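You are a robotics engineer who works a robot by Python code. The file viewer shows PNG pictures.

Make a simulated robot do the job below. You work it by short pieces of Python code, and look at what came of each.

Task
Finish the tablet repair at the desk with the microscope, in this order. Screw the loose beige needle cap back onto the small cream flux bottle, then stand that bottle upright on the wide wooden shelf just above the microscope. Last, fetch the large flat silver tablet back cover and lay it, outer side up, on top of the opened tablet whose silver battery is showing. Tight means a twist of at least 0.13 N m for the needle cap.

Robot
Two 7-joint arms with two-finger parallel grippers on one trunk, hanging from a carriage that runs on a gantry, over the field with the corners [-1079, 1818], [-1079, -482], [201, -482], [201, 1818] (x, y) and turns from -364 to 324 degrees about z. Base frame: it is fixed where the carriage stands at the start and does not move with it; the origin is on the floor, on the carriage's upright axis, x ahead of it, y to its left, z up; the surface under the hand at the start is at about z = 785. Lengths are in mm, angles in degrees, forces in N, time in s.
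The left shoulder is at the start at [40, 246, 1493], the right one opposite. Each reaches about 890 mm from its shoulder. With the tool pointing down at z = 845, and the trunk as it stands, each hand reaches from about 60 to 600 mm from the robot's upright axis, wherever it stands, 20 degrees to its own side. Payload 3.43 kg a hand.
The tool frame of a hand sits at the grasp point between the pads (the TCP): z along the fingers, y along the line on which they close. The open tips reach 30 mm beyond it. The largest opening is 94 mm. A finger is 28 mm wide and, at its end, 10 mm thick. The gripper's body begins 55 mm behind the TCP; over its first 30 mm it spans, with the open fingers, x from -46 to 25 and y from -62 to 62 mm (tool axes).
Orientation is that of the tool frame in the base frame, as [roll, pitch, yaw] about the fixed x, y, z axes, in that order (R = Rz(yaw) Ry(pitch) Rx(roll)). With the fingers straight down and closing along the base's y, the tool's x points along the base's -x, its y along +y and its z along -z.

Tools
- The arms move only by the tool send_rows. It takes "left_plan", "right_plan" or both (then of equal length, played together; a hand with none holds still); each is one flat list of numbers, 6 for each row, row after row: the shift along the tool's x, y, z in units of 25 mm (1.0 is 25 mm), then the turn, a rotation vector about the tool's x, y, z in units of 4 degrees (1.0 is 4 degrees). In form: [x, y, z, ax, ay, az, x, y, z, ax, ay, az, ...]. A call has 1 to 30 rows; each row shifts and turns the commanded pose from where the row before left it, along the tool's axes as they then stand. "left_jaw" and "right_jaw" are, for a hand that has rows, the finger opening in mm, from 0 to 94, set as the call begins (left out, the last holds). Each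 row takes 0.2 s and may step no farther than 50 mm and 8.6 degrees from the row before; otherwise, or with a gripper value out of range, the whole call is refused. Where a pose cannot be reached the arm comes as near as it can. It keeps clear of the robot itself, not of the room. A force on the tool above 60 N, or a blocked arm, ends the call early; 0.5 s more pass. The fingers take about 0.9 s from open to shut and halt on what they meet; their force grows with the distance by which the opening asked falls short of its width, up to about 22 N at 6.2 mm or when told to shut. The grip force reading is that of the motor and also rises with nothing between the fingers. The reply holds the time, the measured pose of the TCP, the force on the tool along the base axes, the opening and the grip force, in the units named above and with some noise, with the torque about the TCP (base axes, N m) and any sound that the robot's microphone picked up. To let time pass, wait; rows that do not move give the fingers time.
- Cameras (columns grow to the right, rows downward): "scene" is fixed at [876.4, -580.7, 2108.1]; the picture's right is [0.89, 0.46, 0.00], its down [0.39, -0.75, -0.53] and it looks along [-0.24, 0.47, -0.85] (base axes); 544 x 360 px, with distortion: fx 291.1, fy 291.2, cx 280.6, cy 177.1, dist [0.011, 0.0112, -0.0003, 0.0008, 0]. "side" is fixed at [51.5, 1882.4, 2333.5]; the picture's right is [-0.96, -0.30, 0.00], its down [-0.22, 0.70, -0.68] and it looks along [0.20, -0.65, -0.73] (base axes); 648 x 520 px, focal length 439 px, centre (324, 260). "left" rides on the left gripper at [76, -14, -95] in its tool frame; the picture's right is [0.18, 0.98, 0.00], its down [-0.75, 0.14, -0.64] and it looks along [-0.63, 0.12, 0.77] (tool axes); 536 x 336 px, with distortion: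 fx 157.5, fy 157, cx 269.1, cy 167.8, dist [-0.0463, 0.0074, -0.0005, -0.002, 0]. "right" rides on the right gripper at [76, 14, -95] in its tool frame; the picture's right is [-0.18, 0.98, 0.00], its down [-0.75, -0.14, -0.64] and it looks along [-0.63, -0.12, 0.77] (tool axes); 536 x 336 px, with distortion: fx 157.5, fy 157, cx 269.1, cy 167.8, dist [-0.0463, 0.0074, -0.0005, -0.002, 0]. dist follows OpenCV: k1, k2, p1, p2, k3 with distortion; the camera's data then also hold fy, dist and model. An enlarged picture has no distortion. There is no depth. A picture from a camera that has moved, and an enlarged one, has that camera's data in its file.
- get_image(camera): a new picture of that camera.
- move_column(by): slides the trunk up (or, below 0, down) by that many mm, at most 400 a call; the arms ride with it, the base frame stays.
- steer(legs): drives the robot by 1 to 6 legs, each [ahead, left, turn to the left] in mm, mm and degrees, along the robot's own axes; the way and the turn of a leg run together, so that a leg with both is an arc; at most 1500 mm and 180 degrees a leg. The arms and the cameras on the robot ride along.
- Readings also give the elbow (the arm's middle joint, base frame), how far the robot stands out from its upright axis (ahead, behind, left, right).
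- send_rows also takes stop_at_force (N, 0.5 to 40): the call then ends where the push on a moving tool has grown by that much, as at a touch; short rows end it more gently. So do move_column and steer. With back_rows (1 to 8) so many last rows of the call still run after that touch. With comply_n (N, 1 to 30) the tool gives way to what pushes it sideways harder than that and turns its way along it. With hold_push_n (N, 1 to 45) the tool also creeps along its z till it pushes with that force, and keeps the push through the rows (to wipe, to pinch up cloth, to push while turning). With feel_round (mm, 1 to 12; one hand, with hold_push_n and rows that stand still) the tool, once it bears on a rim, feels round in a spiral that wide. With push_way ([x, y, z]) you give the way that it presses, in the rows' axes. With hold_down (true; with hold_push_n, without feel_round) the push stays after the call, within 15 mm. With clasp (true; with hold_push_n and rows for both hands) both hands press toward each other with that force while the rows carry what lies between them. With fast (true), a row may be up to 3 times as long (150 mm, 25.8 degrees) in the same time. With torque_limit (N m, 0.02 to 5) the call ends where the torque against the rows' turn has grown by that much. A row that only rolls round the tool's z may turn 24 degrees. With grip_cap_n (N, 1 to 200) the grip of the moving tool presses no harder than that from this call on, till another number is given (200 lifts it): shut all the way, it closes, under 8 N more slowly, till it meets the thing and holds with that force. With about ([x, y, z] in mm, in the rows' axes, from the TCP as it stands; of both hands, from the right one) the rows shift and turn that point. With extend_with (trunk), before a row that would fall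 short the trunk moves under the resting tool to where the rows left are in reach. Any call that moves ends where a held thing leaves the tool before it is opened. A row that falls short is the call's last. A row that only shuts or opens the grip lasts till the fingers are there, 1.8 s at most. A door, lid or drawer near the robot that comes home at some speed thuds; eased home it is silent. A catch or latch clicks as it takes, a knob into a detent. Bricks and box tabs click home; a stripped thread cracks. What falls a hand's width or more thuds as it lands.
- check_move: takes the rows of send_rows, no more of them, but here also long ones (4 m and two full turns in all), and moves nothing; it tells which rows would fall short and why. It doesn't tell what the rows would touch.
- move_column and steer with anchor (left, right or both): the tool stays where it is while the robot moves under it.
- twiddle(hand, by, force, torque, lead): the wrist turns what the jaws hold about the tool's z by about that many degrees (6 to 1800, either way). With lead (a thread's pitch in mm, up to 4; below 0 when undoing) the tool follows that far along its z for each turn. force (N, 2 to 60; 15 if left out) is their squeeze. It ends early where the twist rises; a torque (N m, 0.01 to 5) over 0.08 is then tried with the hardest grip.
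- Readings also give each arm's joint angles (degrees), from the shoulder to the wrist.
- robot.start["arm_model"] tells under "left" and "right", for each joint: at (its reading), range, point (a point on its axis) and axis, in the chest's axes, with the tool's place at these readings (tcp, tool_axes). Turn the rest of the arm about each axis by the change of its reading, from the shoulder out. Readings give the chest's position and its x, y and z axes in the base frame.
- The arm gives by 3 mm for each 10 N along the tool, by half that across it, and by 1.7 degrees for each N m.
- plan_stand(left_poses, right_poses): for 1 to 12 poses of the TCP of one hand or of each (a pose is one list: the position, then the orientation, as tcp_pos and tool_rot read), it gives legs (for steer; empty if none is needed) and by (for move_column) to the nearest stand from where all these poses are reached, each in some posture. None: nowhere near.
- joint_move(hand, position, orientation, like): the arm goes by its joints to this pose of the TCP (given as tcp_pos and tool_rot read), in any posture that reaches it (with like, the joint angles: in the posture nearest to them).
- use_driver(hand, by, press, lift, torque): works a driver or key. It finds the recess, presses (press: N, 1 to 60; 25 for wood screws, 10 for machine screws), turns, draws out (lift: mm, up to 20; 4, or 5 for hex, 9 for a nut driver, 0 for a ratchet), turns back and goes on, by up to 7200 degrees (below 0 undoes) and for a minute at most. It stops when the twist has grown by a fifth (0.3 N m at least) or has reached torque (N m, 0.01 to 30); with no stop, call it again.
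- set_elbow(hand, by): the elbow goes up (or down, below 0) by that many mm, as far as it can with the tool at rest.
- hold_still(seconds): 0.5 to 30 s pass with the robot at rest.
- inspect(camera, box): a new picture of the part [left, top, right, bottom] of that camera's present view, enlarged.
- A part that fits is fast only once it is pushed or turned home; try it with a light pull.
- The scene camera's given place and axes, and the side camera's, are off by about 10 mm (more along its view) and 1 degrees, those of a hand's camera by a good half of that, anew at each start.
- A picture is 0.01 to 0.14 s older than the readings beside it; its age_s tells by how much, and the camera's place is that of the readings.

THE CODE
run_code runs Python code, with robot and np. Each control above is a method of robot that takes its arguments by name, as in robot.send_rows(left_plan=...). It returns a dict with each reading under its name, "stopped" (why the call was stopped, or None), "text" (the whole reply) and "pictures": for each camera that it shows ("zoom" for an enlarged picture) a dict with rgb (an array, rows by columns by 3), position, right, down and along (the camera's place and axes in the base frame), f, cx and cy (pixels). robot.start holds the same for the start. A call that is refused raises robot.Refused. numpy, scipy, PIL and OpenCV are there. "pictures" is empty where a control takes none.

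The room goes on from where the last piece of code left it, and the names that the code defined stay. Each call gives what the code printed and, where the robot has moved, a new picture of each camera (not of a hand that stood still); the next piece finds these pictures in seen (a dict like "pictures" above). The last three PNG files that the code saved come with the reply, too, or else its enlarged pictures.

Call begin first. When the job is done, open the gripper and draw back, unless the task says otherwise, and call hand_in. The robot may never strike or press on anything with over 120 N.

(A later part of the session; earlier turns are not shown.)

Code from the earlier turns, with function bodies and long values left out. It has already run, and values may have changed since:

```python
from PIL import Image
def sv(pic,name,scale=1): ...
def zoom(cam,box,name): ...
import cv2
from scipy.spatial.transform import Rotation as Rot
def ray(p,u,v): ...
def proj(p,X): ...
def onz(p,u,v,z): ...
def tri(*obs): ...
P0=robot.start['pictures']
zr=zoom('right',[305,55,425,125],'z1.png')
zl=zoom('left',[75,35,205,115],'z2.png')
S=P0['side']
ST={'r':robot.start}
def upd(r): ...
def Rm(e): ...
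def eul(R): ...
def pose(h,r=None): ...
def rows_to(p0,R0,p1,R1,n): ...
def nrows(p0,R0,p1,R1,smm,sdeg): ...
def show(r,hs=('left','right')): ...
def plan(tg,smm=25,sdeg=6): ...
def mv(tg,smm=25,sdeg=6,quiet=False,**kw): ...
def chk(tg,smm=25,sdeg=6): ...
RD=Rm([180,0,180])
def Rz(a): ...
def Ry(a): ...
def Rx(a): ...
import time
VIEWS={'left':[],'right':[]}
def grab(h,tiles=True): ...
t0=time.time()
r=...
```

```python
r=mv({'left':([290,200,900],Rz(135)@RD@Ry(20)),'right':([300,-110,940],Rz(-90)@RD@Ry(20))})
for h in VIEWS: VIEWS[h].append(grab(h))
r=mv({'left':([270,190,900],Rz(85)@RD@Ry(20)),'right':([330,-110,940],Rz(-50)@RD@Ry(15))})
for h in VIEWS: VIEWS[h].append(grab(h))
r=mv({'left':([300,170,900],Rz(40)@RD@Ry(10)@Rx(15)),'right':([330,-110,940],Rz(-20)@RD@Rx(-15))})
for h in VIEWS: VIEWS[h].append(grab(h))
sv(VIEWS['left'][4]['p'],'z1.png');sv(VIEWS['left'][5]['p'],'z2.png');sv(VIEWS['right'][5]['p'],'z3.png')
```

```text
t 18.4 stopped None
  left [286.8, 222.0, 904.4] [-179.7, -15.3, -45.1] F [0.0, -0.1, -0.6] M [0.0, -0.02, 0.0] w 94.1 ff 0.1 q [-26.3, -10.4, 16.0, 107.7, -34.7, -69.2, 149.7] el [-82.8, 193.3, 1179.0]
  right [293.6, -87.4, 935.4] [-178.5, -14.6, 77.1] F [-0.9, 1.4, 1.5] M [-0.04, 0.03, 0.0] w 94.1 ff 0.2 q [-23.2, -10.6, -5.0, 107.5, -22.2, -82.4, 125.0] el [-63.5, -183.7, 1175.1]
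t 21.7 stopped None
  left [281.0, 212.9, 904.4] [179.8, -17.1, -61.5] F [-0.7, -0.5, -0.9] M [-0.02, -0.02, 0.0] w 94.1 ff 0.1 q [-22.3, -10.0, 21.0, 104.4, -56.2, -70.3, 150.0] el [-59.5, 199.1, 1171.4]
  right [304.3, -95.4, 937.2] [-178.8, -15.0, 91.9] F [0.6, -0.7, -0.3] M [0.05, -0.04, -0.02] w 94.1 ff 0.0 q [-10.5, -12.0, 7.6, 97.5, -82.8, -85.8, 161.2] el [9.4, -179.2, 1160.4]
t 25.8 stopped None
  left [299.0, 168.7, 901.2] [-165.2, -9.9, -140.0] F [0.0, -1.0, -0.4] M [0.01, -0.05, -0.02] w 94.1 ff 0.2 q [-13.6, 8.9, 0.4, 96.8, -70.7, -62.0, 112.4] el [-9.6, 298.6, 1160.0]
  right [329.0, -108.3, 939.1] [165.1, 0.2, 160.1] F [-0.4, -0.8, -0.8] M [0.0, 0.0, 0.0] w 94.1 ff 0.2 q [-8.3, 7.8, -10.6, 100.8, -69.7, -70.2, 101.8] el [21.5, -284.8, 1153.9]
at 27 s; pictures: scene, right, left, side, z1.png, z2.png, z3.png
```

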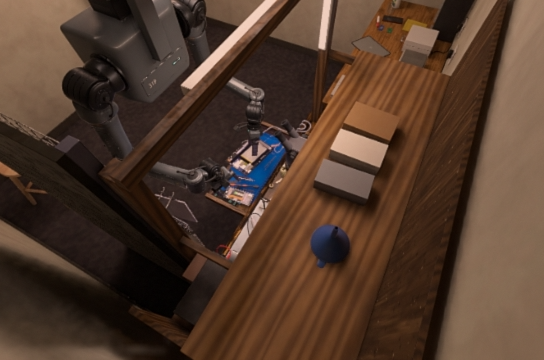

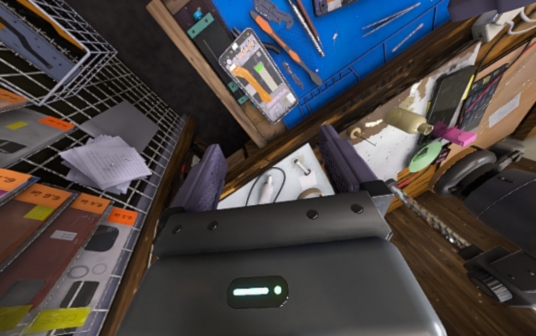

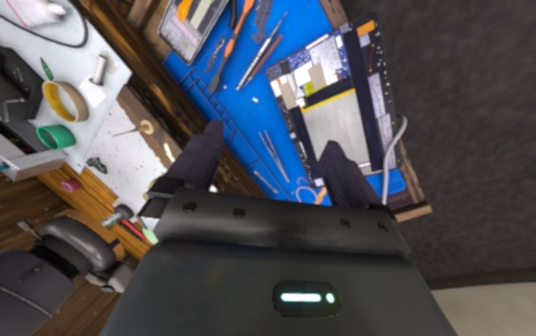

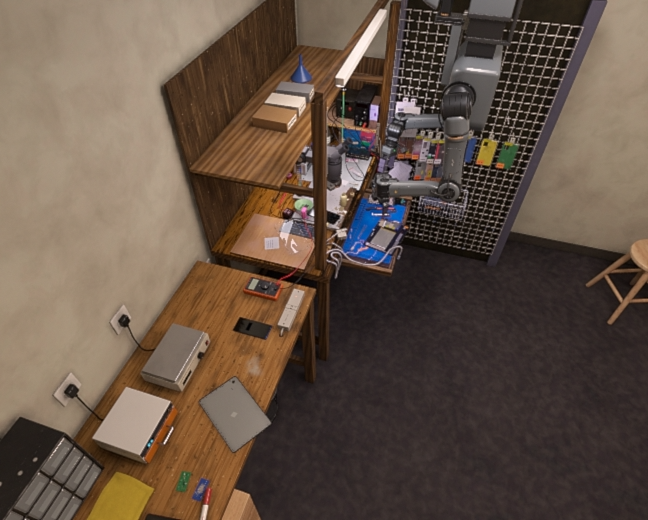

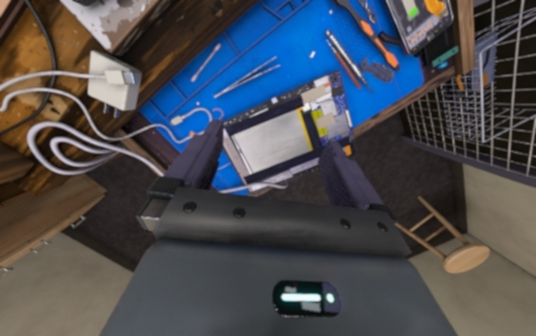

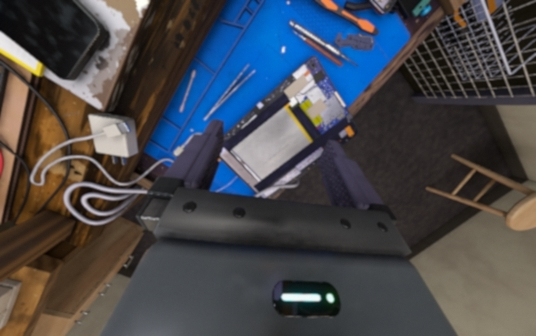

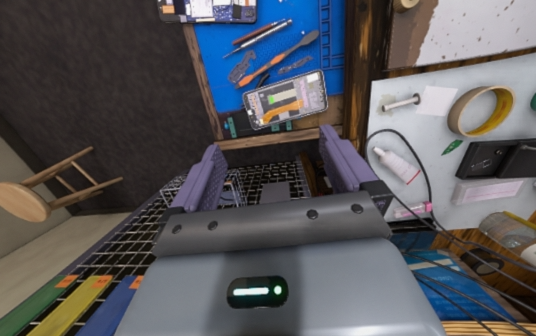

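```python
STD=('time','left_tcp_pos','left_tool_rot','left_contact_force','left_moment','left_grip_width','left_finger_force','left_joint angles','left_elbow','right_tcp_pos','right_tool_rot','right_contact_force','right_moment','right_grip_width','right_finger_force','right_joint angles','right_elbow','trunk travel left','robot x, y','stands out','chest position','chest axes')
def show(r,hs=('left','right')):
    print('t',r.get('time'),'stopped',r['stopped'],'chest',r.get('chest position'))
    for h in hs:
        print(' ',h,r[h+'_tcp_pos'],r[h+'_tool_rot'],'F',r[h+'_contact_force'],'M',r[h+'_moment'],'w',r[h+'_grip_width'],'ff',r[h+'_finger_force'],'q',r[h+'_joint angles'],'el',r[h+'_elbow'])
    for l in r['text'].split('\n'):
        if not l.startswith(STD): print('  #',l)
show(r)
# nominal camera in tool frame
for h in VIEWS:
    for v in VIEWS[h]:
        p=v['p'];Rc=np.stack([p['right'],p['down'],p['along']],1)
        print(h,v['R'].T@(p['position']-v['P']),eul(v['R'].T@Rc))
def rect(p,z,x0,x1,y0,y1,s=2.0):
    # top view: image right = -y, down = -x
    ys=np.arange(y1,y0,-1/s);xs=np.arange(x1,x0,-1/s)
    Y,X=np.meshgrid(ys,xs)
    W=np.stack([X.ravel(),Y.ravel(),np.full(X.size,z)],1)-p['position']
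    c=np.stack([W@p['right'],W@p['down'],W@p['along']],1)
    a=c[:,0]/c[:,2];b=c[:,1]/c[:,2];r2=a*a+b*b
    if 'dist' in p:
        k1,k2,p1,p2,k3=p['dist'];f=1+k1*r2+k2*r2**2
        a,b=a*f+2*p1*a*b+p2*(r2+2*a*a),b*f+p1*(r2+2*b*b)+2*p2*a*b
    u=a*p['f']+p['cx'];v=b*p.get('fy',p['f'])+p['cy']
    u[c[:,2]<=0]=-10
    return cv2.remap(np.asarray(p['rgb']).astype(np.uint8),u.reshape(X.shape).astype(np.float32),v.reshape(X.shape).astype(np.float32),cv2.INTER_CUBIC)
ims=[rect(VIEWS[h][i]['p'],735,100,520,-150,400,1.0) for h,i in [('left',0),('left',3),('left',4),('left',5),('right',2),('right',3)]]
Image.fromarray(np.vstack([np.hstack(ims[:3]),np.hstack(ims[3:])])).save('z1.png')
```

```text
t 25.8 stopped None chest [0.1, -0.7, 1493.4]
  left [299.0, 168.7, 901.2] [-165.2, -9.9, -140.0] F [0.0, -1.0, -0.4] M [0.01, -0.05, -0.02] w 94.1 ff 0.2 q [-13.6, 8.9, 0.4, 96.8, -70.7, -62.0, 112.4] el [-9.6, 298.6, 1160.0]
  right [329.0, -108.3, 939.1] [165.1, 0.2, 160.1] F [-0.4, -0.8, -0.8] M [0.0, 0.0, 0.0] w 94.1 ff 0.2 q [-8.3, 7.8, -10.6, 100.8, -69.7, -70.2, 101.8] el [21.5, -284.8, 1153.9]
  # left joints allow a turn about the tool's z of: [330.0, -70.0]
  # right joints allow a turn about the tool's z of: [110.0, -350.0]
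left [ 76.44 -14.43 -94.56] [-39.76  -0.04  79.38]
left [ 75.9  -14.33 -95.  ] [-39.99  -0.06  79.2 ]
left [ 76.23 -13.97 -94.28] [-39.93  -0.06  79.41]
left [ 76.53 -13.3  -95.2 ] [-39.97  -0.06  79.39]
left [ 77.37 -15.44 -96.32] [-39.97   0.12  79.31]
left [ 77.07 -14.43 -94.69] [-40.05   0.14  79.35]
left [ 75.98 -15.89 -95.39] [-39.9   -0.04  79.44]
right [ 75.38  11.73 -94.5 ] [-39.93   0.02 100.77]
right [ 75.45  14.01 -93.62] [-40.    -0.13 100.63]
right [ 76.14  14.23 -94.67] [-40.08   0.05 100.67]
right [ 75.43  14.79 -94.36] [-39.97  -0.17 100.64]
right [ 76.32  13.17 -95.  ] [-39.97  -0.06 100.55]
right [ 78.21  13.48 -93.33] [-39.89  -0.02 100.64]
right [ 75.72  13.97 -94.52] [-39.95   0.01 100.58]
at 27 s; pictures: z1.png
```

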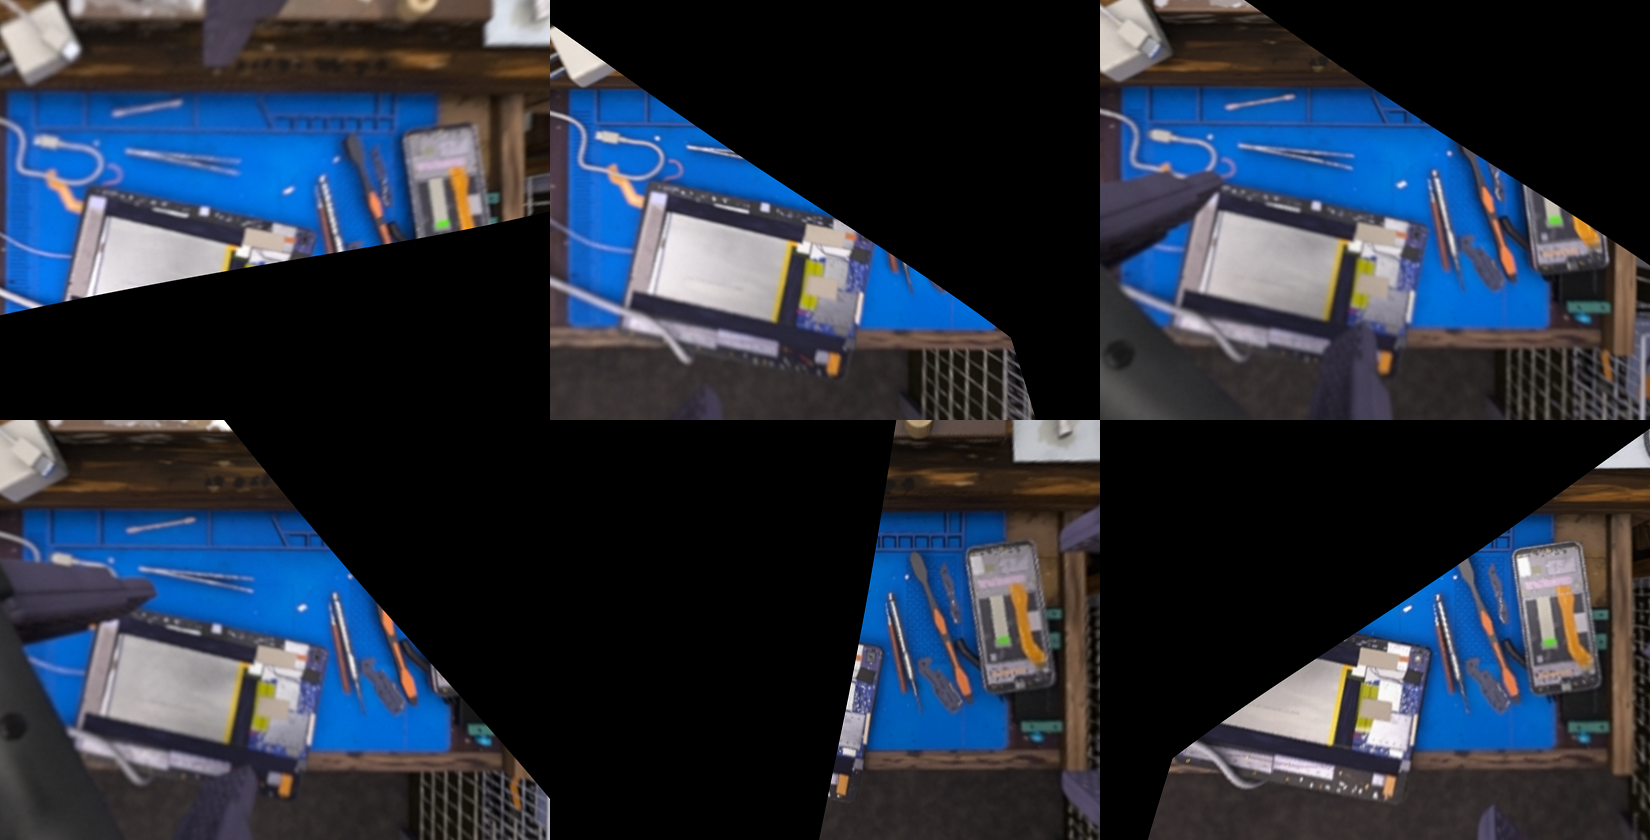

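```python
from scipy.optimize import least_squares
from scipy.sparse import lil_matrix
for h in VIEWS:
    if len(VIEWS[h])==7:
        P,R=pose(h,robot.start); VIEWS[h].append({'p':P0[h],'P':P,'R':R,'z':[zr] if h=='right' else [zl]})
def camR(p): return np.stack([p['right'],p['down'],p['along']],1)
def gripmask(h):
    m=np.full((336,536),255,np.uint8)
    if h=='left': pts=[(90,336),(130,215),(165,160),(205,112),(232,112),(230,188),(310,192),(315,140),(335,132),(390,185),(420,255),(465,336)]
    else: pts=[(105,336),(145,240),(160,195),(200,140),(225,138),(232,200),(315,190),(312,118),(335,118),(385,170),(400,230),(452,336)]
    cv2.fillPoly(m,[np.array(pts,np.int32)],0); return m
sift=cv2.SIFT_create(nfeatures=3000,contrastThreshold=0.02)
FE=[]
for h in VIEWS:
    for i,v in enumerate(VIEWS[h]):
        pts=[];des=[]
        for z,box in ((735,(120,440,-200,420)),(790,(430,700,-300,420))):
            s=1.5
            im=rect(v['p'],z,*box,s).astype(float)
            mk=rect({**v['p'],'rgb':gripmask(h)},z,*box,s)
            for t in v['z']:
                ti=rect(t,z,*box,s); tm=rect({**t,'rgb':np.full(t['rgb'].shape[:2],255,np.uint8)},z,*box,s)
                tm=cv2.erode(tm,np.ones((5,5),np.uint8))>250
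                im[tm]=ti[tm]
            mk=cv2.erode((mk>250).astype(np.uint8)*255,np.ones((15,15),np.uint8))
            g=cv2.cvtColor(im.astype(np.uint8),cv2.COLOR_RGB2GRAY)
            g=cv2.GaussianBlur(g,(0,0),1.0)
            kp,d=sift.detectAndCompute(g,mk)
            if d is None: continue
            for k,dd in zip(kp,d):
                if k.size>25: continue
                pts.append([box[1]-k.pt[1]/s,box[3]-k.pt[0]/s,z]);des.append(dd)
        FE.append({'h':h,'v':v,'X':np.array(pts),'d':np.array(des,np.float32)})
print([len(f['X']) for f in FE])
bf=cv2.BFMatcher()
M=[]
for a in range(len(FE)):
    for b in range(a+1,len(FE)):
        A,B=FE[a],FE[b]
        if len(A['X'])<5 or len(B['X'])<5: continue
        D=np.linalg.norm(A['X'][:,None]-B['X'][None],axis=2)<30
        mm=bf.knnMatch(A['d'],B['d'],k=2,mask=D.astype(np.uint8))
        seenp=set()
        for m in mm:
            if len(m)==2 and m[0].distance<0.65*m[1].distance and m[0].distance<220:
                key=tuple(np.round(A['X'][m[0].queryIdx],1))
                if key in seenp: continue
                seenp.add(key)
                M.append((a,b,A['X'][m[0].queryIdx],B['X'][m[0].trainIdx]))
print(len(M))
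ia=np.array([m[0] for m in M]);ib=np.array([m[1] for m in M])
CP=np.array([f['v']['p']['position'] for f in FE]);CR=np.array([camR(f['v']['p']) for f in FE]);HH=np.array([f['h']=='right' for f in FE]).astype(int)
da=np.einsum('nji,nj->ni',CR[ia],np.array([m[2] for m in M])-CP[ia]);db=np.einsum('nji,nj->ni',CR[ib],np.array([m[3] for m in M])-CP[ib])
da/=np.linalg.norm(da,axis=1)[:,None];db/=np.linalg.norm(db,axis=1)[:,None]
def cams(x):
    t=x[:6].reshape(2,3);w=np.radians(x[6:12].reshape(2,3));pv=x[12:].reshape(-1,6)
    Pp=CP+np.einsum('nij,nj->ni',CR,t[HH])+pv[:,:3]
    Rr=Rot.from_rotvec(np.radians(pv[:,3:])).as_matrix()@CR@Rot.from_rotvec(w[HH]).as_matrix()
    return Pp,Rr
def epi(x):
    Pp,Rr=cams(x)
    a=np.einsum('nij,nj->ni',Rr[ia],da);b=np.einsum('nij,nj->ni',Rr[ib],db)
    n=np.cross(a,b);nn=np.linalg.norm(n,axis=1)
    return np.einsum('ni,ni->n',Pp[ib]-Pp[ia],n)/nn,nn
def res(x,sel):
    e,nn=epi(x);pv=x[12:].reshape(-1,6)
    return np.concatenate([e[sel]/1.0,x[:6]/5,x[6:12]/0.6,(pv[:,:3]/0.4).ravel(),(pv[:,3:]/0.06).ravel()])
x=np.zeros(12+6*len(FE));e,nn=epi(x);sel=nn>0.08
print(np.median(abs(e[sel])))
for it in range(3):
    o=least_squares(res,x,args=(sel,),loss='soft_l1',f_scale=1.0);x=o.x;e,nn=epi(x);sel=(nn>0.08)&(abs(e)<(4,2,2)[it])
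    print(sel.sum(),np.median(abs(e[sel])),x[:12])
print(np.sqrt(np.diag(np.linalg.inv(o.jac.T@o.jac)))[:12]); print(x[12:].reshape(-1,6))
```

```text
[922, 676, 730, 734, 1113, 969, 900, 558, 1381, 1629, 1368, 1404, 1270, 1113, 1270, 825]
11663
2.469445993220771
10319 0.11850566662532311 [-7.22 -2.54  2.12  2.2  -4.54 -3.81 -0.33  0.18 -0.3  -0.05  0.02  0.59]
10131 0.11348988220554518 [-5.82  2.21 -3.42  0.73  0.18 -9.5  -0.33  0.18 -0.3  -0.1   0.01  0.58]
10132 0.11295400759018717 [-5.79  2.51 -3.87  0.59  0.53 -9.95 -0.33  0.19 -0.29 -0.11  0.    0.58]
[0.32 0.89 1.16 0.37 0.91 1.16 0.05 0.06 0.07 0.05 0.06 0.07]
[[ 1.02 -0.19  0.16 -0.02 -0.03 -0.01]
 [-0.23 -0.54 -0.02 -0.01  0.07 -0.04]
 [ 0.33  0.07  0.74  0.03 -0.01  0.03]
 [-0.15  0.16 -0.54 -0.02  0.02  0.01]
 [-0.43 -0.58 -0.79 -0.02  0.01  0.04]
 [ 0.42 -0.34 -0.14 -0.02 -0.05 -0.03]
 [-0.11  0.69  0.16  0.08 -0.    0.03]
 [-0.16 -0.1   0.22 -0.06  0.01 -0.02]
 [ 0.04  0.32 -0.08 -0.05 -0.04  0.07]
 [ 0.05  0.13 -0.14  0.01 -0.04  0.02]
 [-0.38  1.08  0.05  0.08  0.04  0.02]
 [-0.62  1.27 -0.18 -0.01 -0.02 -0.02]
 [ 0.7  -0.16 -0.05  0.01 -0.01 -0.04]
 [-0.02 -0.59  0.81 -0.01  0.01  0.05]
 [ 0.13  0.16  1.01 -0.    0.01 -0.05]
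 [ 0.04 -0.22 -1.2   0.06 -0.01 -0.04]]
at 27 s; pictures: none, as the robot has not moved
```

```python
CAL={'left':(x[0:3].copy(),x[6:9].copy()),'right':(x[3:6].copy(),x[9:12].copy())}
def cal(p,h):
    t,w=CAL[h];Rc=camR(p);R2=Rc@Rot.from_rotvec(np.radians(w)).as_matrix()
    return {**p,'position':np.array(p['position'])+Rc@t,'right':R2[:,0],'down':R2[:,1],'along':R2[:,2]}
zr_,zl_=cal(zr,'right'),cal(zl,'left')
print('mouth',tri((zr_,427,203),(zl_,270,254)))
print('wire end',tri((zr_,265,55),(zl_,306,94)))
print('wire end2',tri((zr_,161,127),(zl_,225,124)))
print('cone tip',tri((zr_,113,155),(zl_,35,102)))
print('cap top',tri((zr_,92,137),(zl_,104,95)))
AM=robot.start['arm_model']
def fk(h,q,chest=None,Rc=np.eye(3),full=False):
    m=AM[h];R=np.eye(3);t=np.zeros(3);pts=[]
    for i in range(7):
        a=np.array(m['axis'][i]);a=a/np.linalg.norm(a);p=np.array(m['point'][i])
        pts.append(R@p+t)
        Ri=Rot.from_rotvec(a*np.radians(q[i]-m['at'][i])).as_matrix()
        t=R@(p-Ri@p)+t;R=R@Ri
    c=np.array(ST['r']['chest position']) if chest is None else np.array(chest)
    P=Rc@(R@np.array(m['tcp'])+t)+c;RR=Rc@R@np.array(m['tool_axes']).T
    if full: return P,RR,np.array(pts)@Rc.T+c
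    return P,RR
print(fk('left',ST['r']['left_joint angles']),pose('left'))
def iks(h,P,R,chest=None,Rc=np.eye(3),n=30,seed=0,q0=None):
    rg=np.array(AM[h]['range']);rs=np.random.RandomState(seed);out=[]
    def f(q):
        p,r=fk(h,q,chest,Rc);return np.concatenate([p-P,np.degrees(Rot.from_matrix(r.T@R).as_rotvec())*3])
    for k in range(n):
        s=rs.uniform(rg[:,0],rg[:,1]) if q0 is None else np.clip(q0,rg[:,0]+1,rg[:,1]-1)
        o=least_squares(f,s,bounds=(rg[:,0],rg[:,1]),max_nfev=60)
        if o.cost<0.5: out.append(o.x)
        if q0 is not None: break
    return out
def RH(az,tilt,up=True):
    # fingers point at azimuth az, tilted down by tilt; camera up or down
    z=np.array([np.cos(np.radians(tilt)),0,-np.sin(np.radians(tilt))]);xx=np.array([np.sin(np.radians(tilt)),0,np.cos(np.radians(tilt))])*(1 if up else -1)
    return Rz(az)@np.stack([xx,np.cross(z,xx),z],1)
for az in (0,-25):
  for up in (True,False):
    print('az',az,'up',up)
    for q in sorted(iks('left',np.array([502,127,838.]),RH(az,15,up),chest=[0,0,1293],n=16),key=lambda q:q[2]):
        print(np.round(q),np.round(fk('left',q,[0,0,1293],full=True)[2][3]))
```

```text
mouth (array([499.55, 127.99, 884.37]), array([0.26, 0.26]))
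wire end (array([463.39, 107.21, 808.53]), array([0.13, 0.13]))
wire end2 (array([480.6 ,  71.36, 808.13]), array([0.05, 0.05]))
cone tip (array([476.11,  39.84, 848.89]), array([0.11, 0.11]))
cap top (array([475.75,  40.22, 821.89]), array([0.23, 0.23]))
(array([300.36, 167.87, 901.47]), array([[-0.75, -0.66,  0.04],
       [-0.64,  0.71, -0.3 ],
       [ 0.17, -0.25, -0.95]])) (array([299. , 168.5, 901. ]), array([[-0.75, -0.66,  0.04],
       [-0.64,  0.71, -0.3 ],
       [ 0.17, -0.25, -0.95]]))
az 0 up True
[  35.   29. -103.   90.   73.  -42. -139.] [ 212.  386. 1035.]
[  29.   30.  -94.   91.   69.  -37. -142.] [ 187.  387. 1021.]
[  26.   30.  -90.   91.   67.  -35. -144.] [ 176.  387. 1015.]
[  22.   29.  -84.   92.   65.  -32. -147.] [ 159.  385. 1006.]
[  12.   27.  -70.   93.   58.  -26. -153.] [119. 373. 987.]
[  -6.   14.  -40.   96.   39.  -13. -170.] [ 29. 308. 959.]
[  -7.   13.  -38.   96.   37.  -13. -171.] [ 23. 301. 958.]
[-17.  -8. -13.  98.  13.  -6. 170.] [-29. 190. 965.]
[-17.  -9. -13.  98.  12.  -6. 169.] [-29. 185. 965.]
az 0 up False
[ 21.  29. -83.  92.  64. -32.  33.] [ 156.  384. 1004.]
[ -2.  18. -48.  95.  45. -16.  15.] [ 52. 332. 964.]
[ -3.  17. -45.  95.  42. -15.  14.] [ 43. 323. 962.]
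[-16.  -4. -18.  98.  18.  -6.  -7.] [-23. 211. 961.]
[-19. -21.  -0.  98.  -1.  -5. -21.] [-31. 122. 984.]
az -25 up True
[  52.   40. -122.   94.   55.  -26. -119.] [ 249.  441. 1108.]
[  40.   43. -105.   95.   47.  -20. -126.] [ 208.  455. 1083.]
[  16.   41.  -69.   97.   30.  -12. -140.] [ 125.  449. 1033.]
[  -5.   27.  -33.   99.    7.   -7. -159.] [ 37. 385. 982.]
[ -10.   20.  -24.   99.   -1.   -7. -166.] [ 14. 351. 970.]
[-14.  -6.   5.  97. -29. -11. 172.] [-12. 212. 958.]
[-10. -23.  23.  96. -45. -18. 159.] [ 12. 128. 975.]
az -25 up False
[  66.   30. -146.   92.   66.  -37.   72.] [ 305.  399. 1145.]
[ 10.  39. -61.  98.  26. -10.  36.] [ 105.  441. 1021.]
[  8.  38. -57.  98.  24. -10.  34.] [  96.  436. 1016.]
[ -2.  31. -40.  98.  13.  -7.  25.] [ 54. 404. 992.]
[-14.  -1.  -1.  98. -24. -10.  -4.] [-13. 241. 957.]
[-10. -23.  23.  96. -45. -19. -22.] [ 13. 126. 976.]
[-10. -23.  24.  96. -45. -19. -22.] [ 13. 125. 976.]
at 27 s; pictures: none, as the robot has not moved
```

```python
r=mv({'left':([330,260,1020],None),'right':([350,-110,1040],None)})
r=upd(robot.steer(legs=[[-150,0,0]]));show(r)
r=upd(robot.move_column(by=-100));show(r)
ch=np.array(r['chest position'])
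Pt=np.array([290,200,960.]);Rt=RH(-25,15)
sol=iks('left',Pt,Rt,q0=np.array([-5,27,-33,99,7,-7,-159.]));print(sol)
q0=np.array(r['left_joint angles'])
for s in np.linspace(0,1,8):
    p,R_,pts=fk('left',q0+(sol[0]-q0)*s,full=True);print(p,p+R_@[76,-14,-95],pts[3])
```

```text
t 28.4 stopped stopped in row 1 (right hand): the arm was blocked (forearm on something outside); the commanded pose is now the measured one chest [0.4, -0.6, 1493.0]
  left [299.3, 168.6, 901.1] [-165.1, -10.0, -139.8] F [0.1, 0.1, 0.1] M [0.0, 0.02, -0.02] w 94.1 ff 0.0 q [-13.6, 8.8, 0.4, 96.8, -70.9, -62.1, 112.6] el [-7.2, 299.2, 1159.8]
  right [329.7, -106.5, 940.8] [165.1, 0.2, 159.9] F [-0.3, 0.2, -0.3] M [-0.01, 0.01, -0.02] w 94.1 ff 0.1 q [6.5, 28.1, -37.9, 101.5, -65.9, -53.9, 128.1] el [97.9, -390.2, 1190.9]
  # left joints allow a turn about the tool's z of: [330.0, -70.0]
  # right joints allow a turn about the tool's z of: [130.0, -350.0]
  # the right forearm leant on something, up to 34 N
  # stops so far: 1
  # stopped in row 1 (right hand): the arm was blocked (forearm on something outside); the commanded pose is now the measured one
t 30.6 stopped stopped in leg 1: the robot was blocked (no touch is felt); the commanded pose is now the measured one chest [-21.8, -0.3, 1493.2]
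  left [277.6, 167.2, 900.5] [-165.1, -10.0, -139.8] F [0.3, 0.0, -0.2] M [0.0, 0.01, 0.0] w 94.1 ff 0.0 q [-13.6, 8.7, 0.3, 96.8, -70.6, -62.1, 112.5] el [-29.3, 301.3, 1157.2]
  right [308.2, -106.9, 941.2] [165.2, 0.2, 159.9] F [-0.6, 0.3, -0.1] M [0.0, 0.02, 0.0] w 94.1 ff 0.0 q [6.6, 27.8, -37.9, 101.4, -66.3, -54.1, 128.3] el [78.1, -386.2, 1188.8]
  # the right forearm leant on something, up to 45 N
  # stops so far: 2
  # stopped in leg 1: the robot was blocked (no touch is felt); the commanded pose is now the measured one
t 31.5 stopped the arm was blocked (no touch is felt); the commanded pose is now the measured one chest [-22.0, 0.7, 1483.9]
  left [277.2, 168.9, 891.0] [-165.1, -9.9, -139.8] F [-0.9, -0.1, 0.1] M [-0.01, 0.02, 0.01] w 94.1 ff 0.1 q [-13.7, 8.8, 0.1, 96.7, -70.1, -62.0, 112.1] el [-33.1, 297.8, 1151.4]
  right [308.4, -104.5, 931.4] [165.0, 0.2, 159.9] F [-0.3, -0.6, -0.3] M [-0.01, 0.0, 0.01] w 94.1 ff 0.0 q [6.6, 27.8, -38.0, 101.1, -65.6, -53.9, 127.6] el [77.8, -386.4, 1179.1]
  # the right forearm leant on something, up to 84 N
  # hardest press of base, trunk or arm so far: 32 N
  # stops so far: 3
  # stopped: the arm was blocked (no touch is felt); the commanded pose is now the measured one
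[array([ -18.86,   46.78,  -55.31,  100.51,   38.12,   10.69, -150.03])]
[277.41 168.   890.75] [225.75 138.74 997.86] [ -30.92  298.72 1151.18]
[299.79 149.15 887.8 ] [212.38 156.81 973.22] [ -34.15  325.98 1157.09]
[318.1  137.26 886.48] [218.94 185.95 939.33] [ -37.23  352.8  1165.29]
[330.33 133.62 888.59] [246.13 218.33 915.66] [ -40.06  379.09 1175.79]
[334.71 138.75 895.8 ] [280.57 245.78 920.53] [ -42.51  404.73 1188.59]
[329.91 152.35 909.52] [299.53 260.55 958.16] [ -44.45  429.57 1203.7 ]
[315.09 173.35 930.75] [ 283.75  258.37 1013.13] [ -45.74  453.45 1221.12]
[290. 200. 960.] [ 230.58  243.16 1058.  ] [ -46.24  476.17 1240.82]
at 32 s; hardest press of base, trunk or arm so far: 32 N; pictures: scene, right, left, side
```

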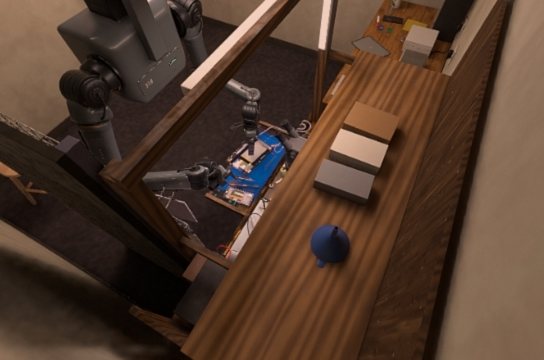

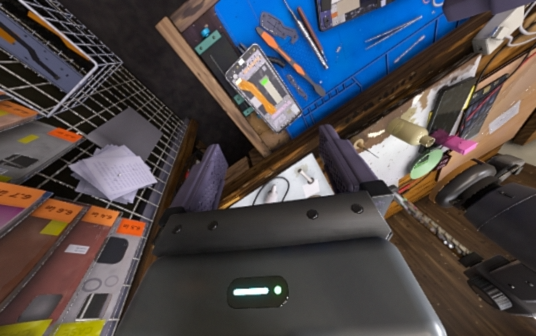

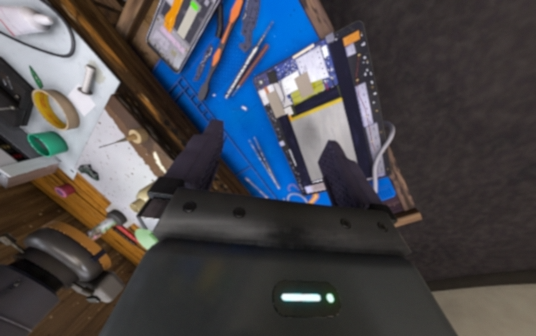

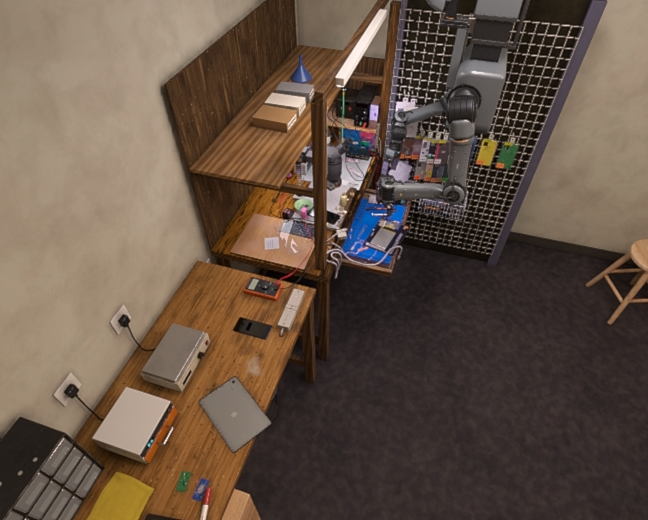

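```python
za=zoom('side',[380,70,530,200],'z1.png')
zb=zoom('scene',[60,90,220,250],'z2.png')
zc=zoom('right',[0,0,220,336],'z3.png')
print(proj(za,[78,-386,1179]),proj(zb,[78,-386,1179]))
r=upd(robot.hold_still(seconds=0.5));show(r)
```

```text
[287.82 161.18] [209.07 214.79]
t 32.0 stopped None chest [-22.0, 0.6, 1484.1]
  left [277.2, 168.9, 890.9] [-165.1, -9.9, -139.8] F [-0.1, -1.2, -0.6] M [0.02, 0.01, -0.03] w 94.1 ff 0.1 q [-13.7, 8.8, 0.1, 96.7, -70.0, -62.0, 112.0] el [-33.1, 297.8, 1151.4]
  right [308.4, -104.6, 931.5] [165.0, 0.2, 159.9] F [0.0, -0.1, 0.4] M [-0.03, -0.02, 0.0] w 94.1 ff 0.1 q [6.6, 27.8, -38.0, 101.1, -65.6, -53.9, 127.6] el [75.7, -386.5, 1182.1]
  # left_mean force: [0.14, 0.0, -0.21]
  # right_mean force: [-0.32, 0.3, -0.24]
  # the right forearm leant on something, up to 7 N
  # hardest press of base, trunk or arm so far: 32 N
  # stops so far: 3
at 32 s; hardest press of base, trunk or arm so far: 32 N; pictures: scene, side, z1.png, z2.png, z3.png
```

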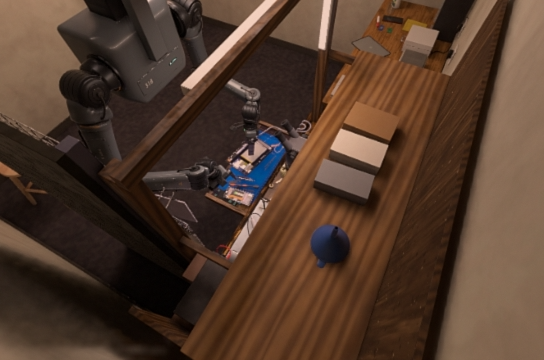

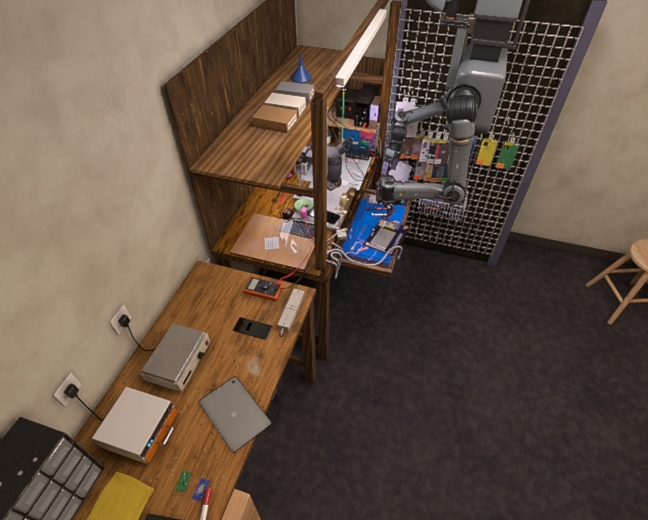

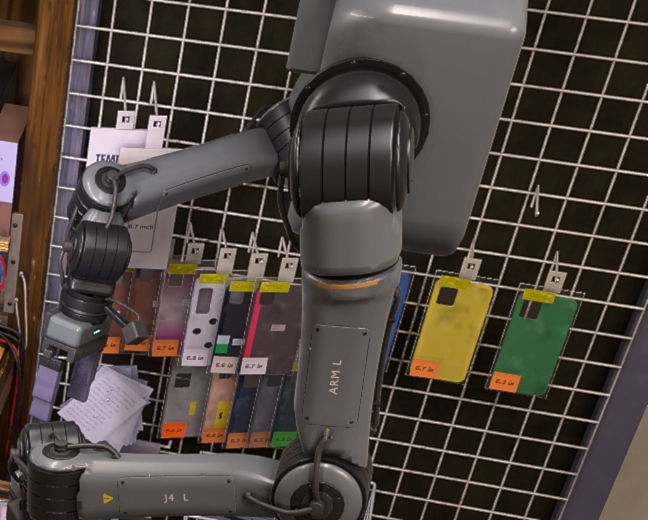

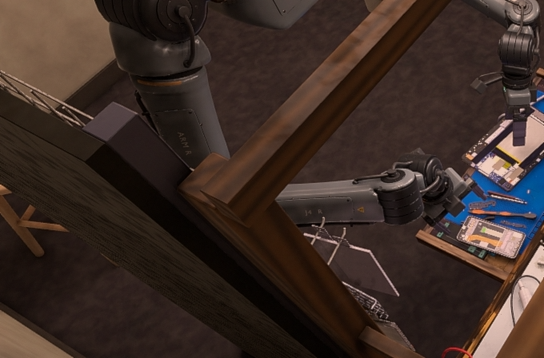

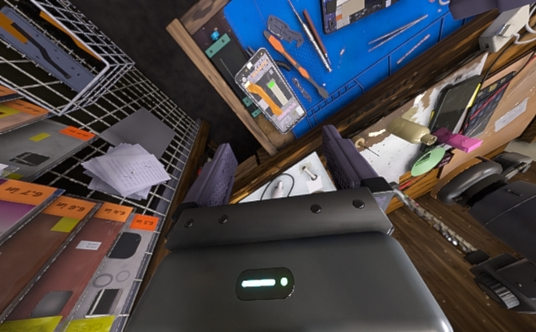

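```python
class Stop(Exception): pass
def ok(r,hs=('left','right'),quiet=False):
    upd(r)
    if not quiet or r['stopped']: show(r,hs)
    if r['stopped']: raise Stop(r['stopped'])
    return r
def mv(tg,smm=25,sdeg=6,quiet=False,allow=False,**kw):
    r=upd(robot.send_rows(**plan(tg,smm,sdeg),**kw))
    if not quiet or r['stopped']: show(r,list(tg))
    if r['stopped'] and not allow: raise Stop(r['stopped'])
    if not r['stopped'] and not allow:
        for h,(p,R) in tg.items():
            P_,R_=pose(h)
            if (p is not None and np.linalg.norm(P_-p)>6) or (R is not None and np.degrees(Rot.from_matrix(R.T@R_).magnitude())>3):
                show(r,[h]); raise Stop('short '+h)
    return r
r=ok(robot.steer(legs=[[0,130,0]]))
```

```text
t 33.6 stopped None chest [-21.8, 129.0, 1483.9]
  left [275.6, 297.6, 889.3] [-165.0, -10.0, -139.6] F [-0.2, 0.2, -0.5] M [0.01, 0.03, -0.03] w 94.1 ff 0.0 q [-13.8, 8.8, 0.1, 96.6, -69.7, -61.9, 111.8] el [-33.2, 424.1, 1152.3]
  right [309.1, 23.5, 929.6] [165.1, 0.2, 160.0] F [-0.4, -0.2, 0.5] M [0.0, 0.05, -0.01] w 94.1 ff 0.1 q [6.6, 27.9, -38.0, 101.0, -65.6, -53.9, 127.5] el [78.1, -260.6, 1180.4]
  # the right forearm leant on something, up to 9 N
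  # hardest press of base, trunk or arm so far: 32 N
  # stops so far: 3
at 34 s; hardest press of base, trunk or arm so far: 32 N; pictures: scene, right, left, side
```

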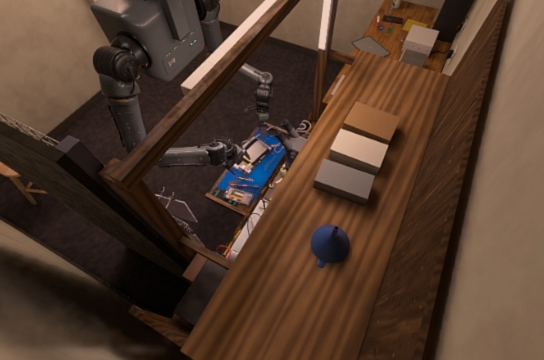

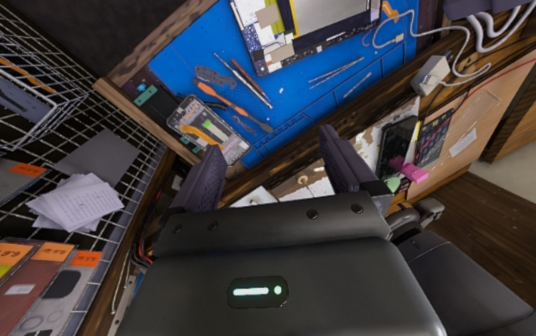

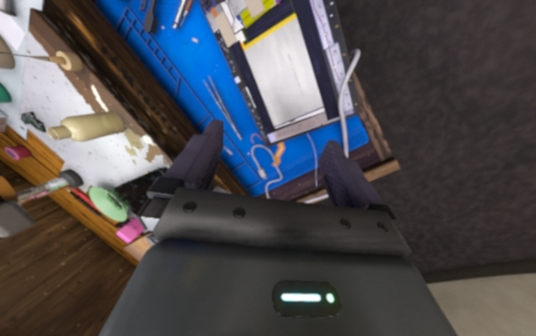

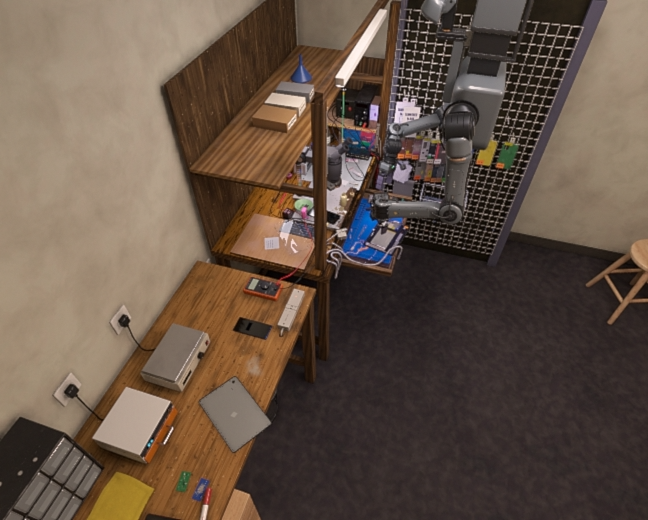

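```python
r=ok(robot.steer(legs=[[-200,0,0]]))
def preview(h,q1,n=7):
    q0=np.array(ST['r'][h+'_joint angles']);Rc=np.array(ST['r']['chest axes']).T
    for s in np.linspace(0,1,n):
        p,R_,pts=fk(h,q0+(np.array(q1)-q0)*s,Rc=Rc,full=True);print('   tcp',np.round(p),'cam',np.round(p+R_@[76,0,-95]),'wrist',np.round(pts[5]),'el',np.round(pts[3]))
def ik_near(h,P,R,q0,chest=None,Rc=None,w=None):
    Rc=np.array(ST['r']['chest axes']).T if Rc is None else Rc
    rg=np.array(AM[h]['range']);q0=np.array(q0,float);w=np.ones(7) if w is None else np.array(w)
    def f(q):
        p,r=fk(h,q,chest,Rc);return np.concatenate([p-P,np.degrees(Rot.from_matrix(r.T@R).as_rotvec())*3,(q-q0)*0.02*w])
    o=least_squares(f,np.clip(q0,rg[:,0]+1,rg[:,1]-1),bounds=(rg[:,0],rg[:,1]))
    return o.x,np.linalg.norm(o.fun[:6])
PtL=np.array([200,270,1020.]);RtL=RH(-25,15)
qL,e=ik_near('left',PtL,RtL,[-5,27,-33,90,7,-7,-155]);print(qL,e);preview('left',qL)
PtR=np.array([200,-40,980.]);RtR=Rz(-45)@RD
qR,e=ik_near('right',PtR,RtR,[5,5,-15,85,0,-90,60],w=[1,1,1,1,5,1,0.1]);print(qR,e);preview('right',qR)
```

```text
t 35.5 stopped None chest [-221.3, 126.3, 1484.0]
  left [75.7, 297.0, 890.5] [-165.1, -9.9, -139.4] F [-0.7, -0.7, 0.3] M [-0.02, 0.01, -0.01] w 94.1 ff 0.0 q [-13.8, 8.9, 0.0, 96.6, -69.7, -61.9, 111.8] el [-234.8, 429.6, 1150.6]
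  right [109.6, 23.4, 931.1] [165.3, 0.2, 160.2] F [0.0, 0.0, 0.3] M [-0.01, -0.03, 0.0] w 94.1 ff 0.0 q [6.6, 27.9, -38.0, 101.0, -65.6, -53.9, 127.5] el [-117.8, -260.5, 1179.9]
  # hardest press of base, trunk or arm so far: 32 N
  # stops so far: 3
[ -16.92   32.51  -34.26  106.42   13.13   -2.82 -160.79] 0.0027321468398440484
   tcp [ 76. 296. 890.] cam [ 16. 276. 993.] wrist [  69.  354. 1070.] el [-233.  425. 1151.]
   tcp [109. 277. 898.] cam [ 17. 307. 972.] wrist [  74.  348. 1071.] el [-235.  445. 1156.]
   tcp [140. 264. 911.] cam [ 55. 341. 950.] wrist [  75.  344. 1070.] el [-238.  464. 1161.]
   tcp [167. 256. 930.] cam [116. 362. 958.] wrist [  71.  342. 1070.] el [-240.  484. 1167.]
   tcp [188. 254. 955.] cam [ 165.  362. 1007.] wrist [  63.  341. 1069.] el [-242.  503. 1175.]
   tcp [199. 259. 986.] cam [ 172.  339. 1073.] wrist [  50.  343. 1069.] el [-244.  521. 1184.]
   tcp [ 200.  270. 1020.] cam [ 135.  300. 1118.] wrist [  34.  348. 1069.] el [-245.  540. 1194.]
[ -0.82   0.19 -11.49  99.79   0.08 -98.93  56.79] 0.0024857403136117574
   tcp [110.  21. 930.] cam [  30.   24. 1021.] wrist [  93.  -24. 1113.] el [-119. -261. 1180.]
   tcp [163.  31. 947.] cam [  72.   42. 1027.] wrist [ 118.   -8. 1128.] el [-123. -237. 1170.]
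   tcp [203.  24. 964.] cam [ 108.   47. 1036.] wrist [ 142.    0. 1142.] el [-128. -213. 1161.]
   tcp [227.   8. 976.] cam [ 134.   44. 1046.] wrist [ 164.   -0. 1156.] el [-134. -189. 1154.]
   tcp [233. -13. 982.] cam [ 148.   35. 1056.] wrist [ 181.   -8. 1165.] el [-140. -164. 1149.]
   tcp [223. -31. 983.] cam [ 152.   23. 1066.] wrist [ 194.  -22. 1170.] el [-147. -139. 1146.]
   tcp [200. -40. 980.] cam [ 146.   14. 1075.] wrist [ 200.  -40. 1170.] el [-154. -114. 1145.]
at 35 s; hardest press of base, trunk or arm so far: 32 N; pictures: scene, right, left, side
```

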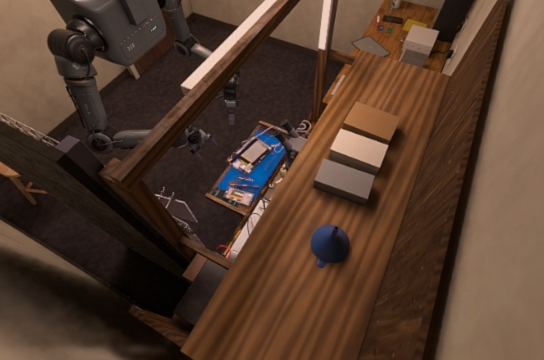

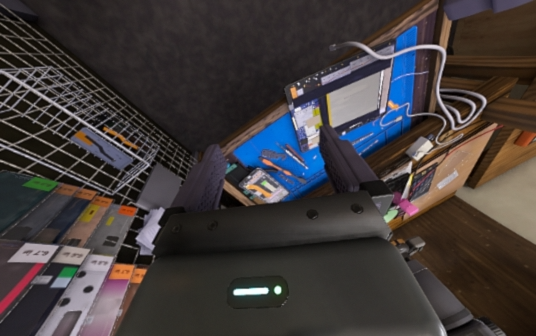

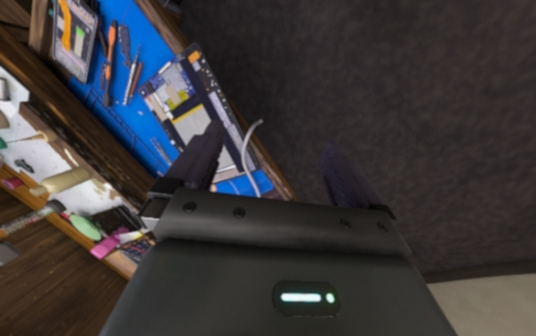

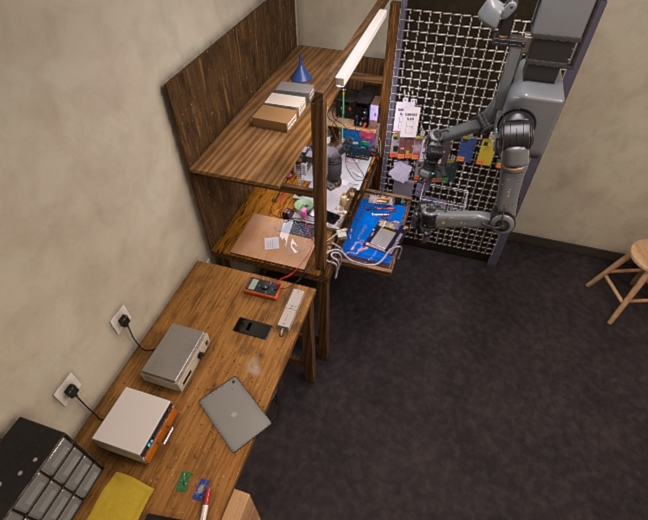

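```python
def jm(h,P,R,q):
    return ok(robot.joint_move(hand=h,position=[float(a) for a in P],orientation=[float(a) for a in eul(R)],like=[float(a) for a in q]),[h])
r=jm('right',PtR,RtR,qR)
r=jm('left',PtL,RtL,qL)
for h in VIEWS: VIEWS[h].append(grab(h))
```

```text
t 37.6 stopped None chest [-221.5, 126.3, 1484.4]
  right [200.5, -40.1, 979.9] [-180.0, 0.0, 134.7] F [0.0, 0.0, 0.0] M [0.01, 0.01, -0.01] w 94.1 ff 0.1 q [-0.9, -0.3, -10.3, 99.6, -2.7, -98.7, 58.4] el [-155.1, -110.7, 1145.9]
  # hardest press of base, trunk or arm so far: 32 N
  # stops so far: 3
t 43.3 stopped None chest [-221.6, 126.2, 1484.4]
  left [199.4, 269.2, 1019.5] [179.8, -75.0, -25.0] F [-0.2, 0.5, 0.4] M [0.0, -0.01, 0.02] w 94.1 ff 0.1 q [-15.8, 33.3, -36.1, 106.3, 14.5, -3.2, -160.0] el [-241.1, 544.4, 1198.1]
  # hardest press of base, trunk or arm so far: 32 N
  # stops so far: 3
at 44 s; hardest press of base, trunk or arm so far: 32 N; pictures: scene, right, left, side, 174_zoom.png, 175_zoom.png, 176_zoom.png
```

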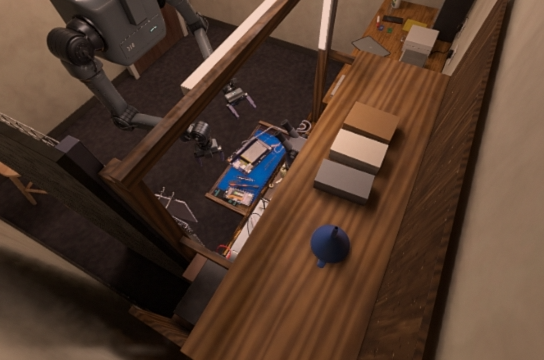

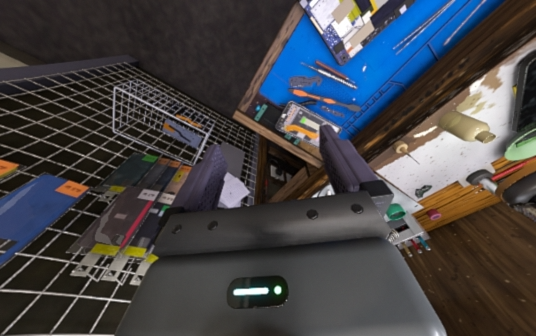

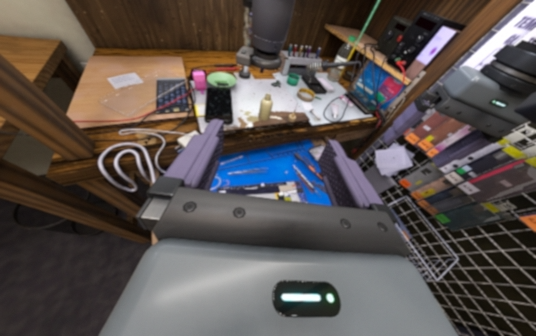

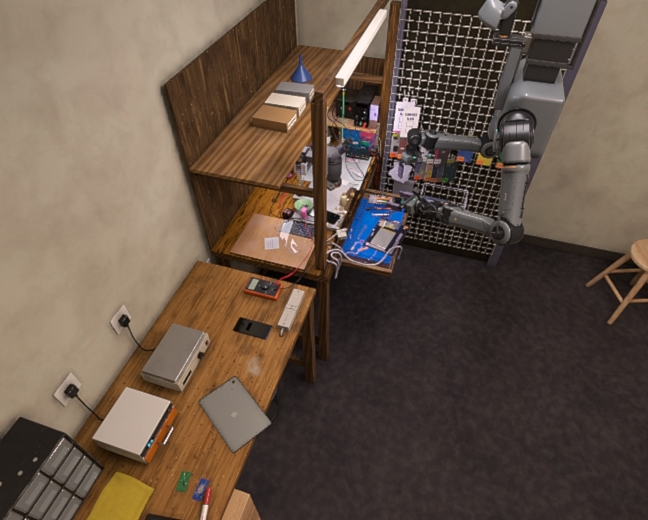

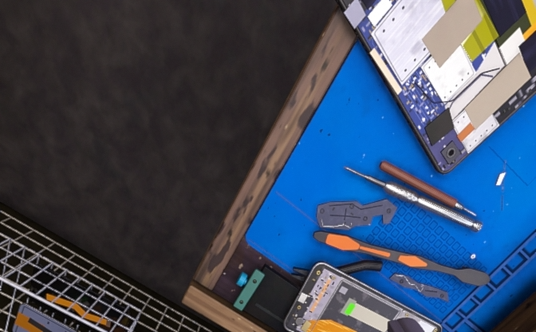

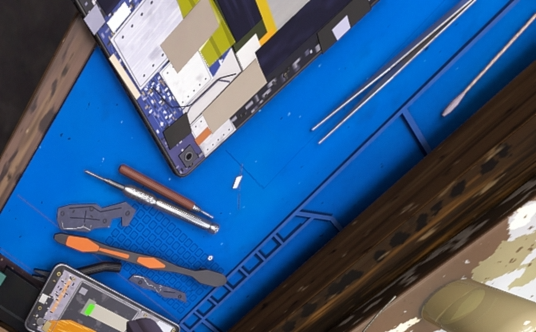

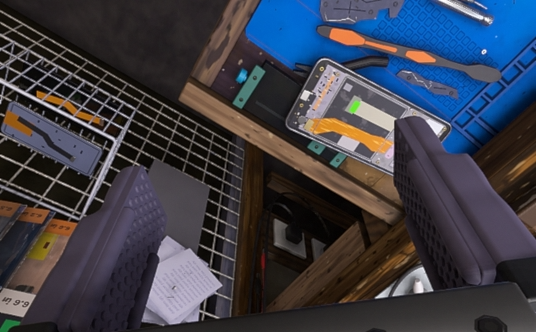

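```python
r=ok(robot.move_column(by=-55),quiet=True)
r=ok(robot.steer(legs=[[170,0,0]]))
for h in VIEWS: VIEWS[h].append(grab(h))
r=mv({'left':([390,200,905],RH(-25,15))})
VIEWS['left'].append(grab('left'))
za=zoom('left',[200,30,340,130],'z1.png')
zb=zoom('right',[300,0,480,110],'z2.png')
```

```text
t 47.3 stopped None chest [-52.7, 129.7, 1431.8]
  left [369.5, 270.7, 965.2] [179.6, -74.9, -24.7] F [0.3, 0.6, -0.1] M [-0.02, -0.05, 0.04] w 94.1 ff 0.1 q [-16.1, 32.9, -35.5, 105.9, 13.9, -2.8, -160.2] el [-71.8, 544.9, 1141.8]
  right [369.7, -38.4, 925.7] [-180.0, 0.1, 134.7] F [-0.8, -0.7, 0.2] M [0.01, 0.06, 0.0] w 94.1 ff 0.0 q [-0.8, 0.4, -11.7, 99.4, 1.4, -98.4, 55.8] el [14.6, -112.9, 1093.8]
  # hardest press of base, trunk or arm so far: 32 N
  # stops so far: 3
t 49.6 stopped None chest [-52.5, 129.7, 1431.4]
  left [390.1, 198.5, 905.0] [179.5, -74.9, -24.6] F [0.0, 0.3, 0.1] M [-0.04, 0.03, -0.01] w 94.1 ff 0.0 q [-7.2, 21.0, -44.0, 88.8, 17.8, 1.8, -163.6] el [-32.2, 474.8, 1105.8]
  # left joints allow a turn about the tool's z of: [60.0, -180.0]
  # hardest press of base, trunk or arm so far: 32 N
  # stops so far: 3
at 50 s; hardest press of base, trunk or arm so far: 32 N; pictures: scene, right, left, side, z1.png, z2.png
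```

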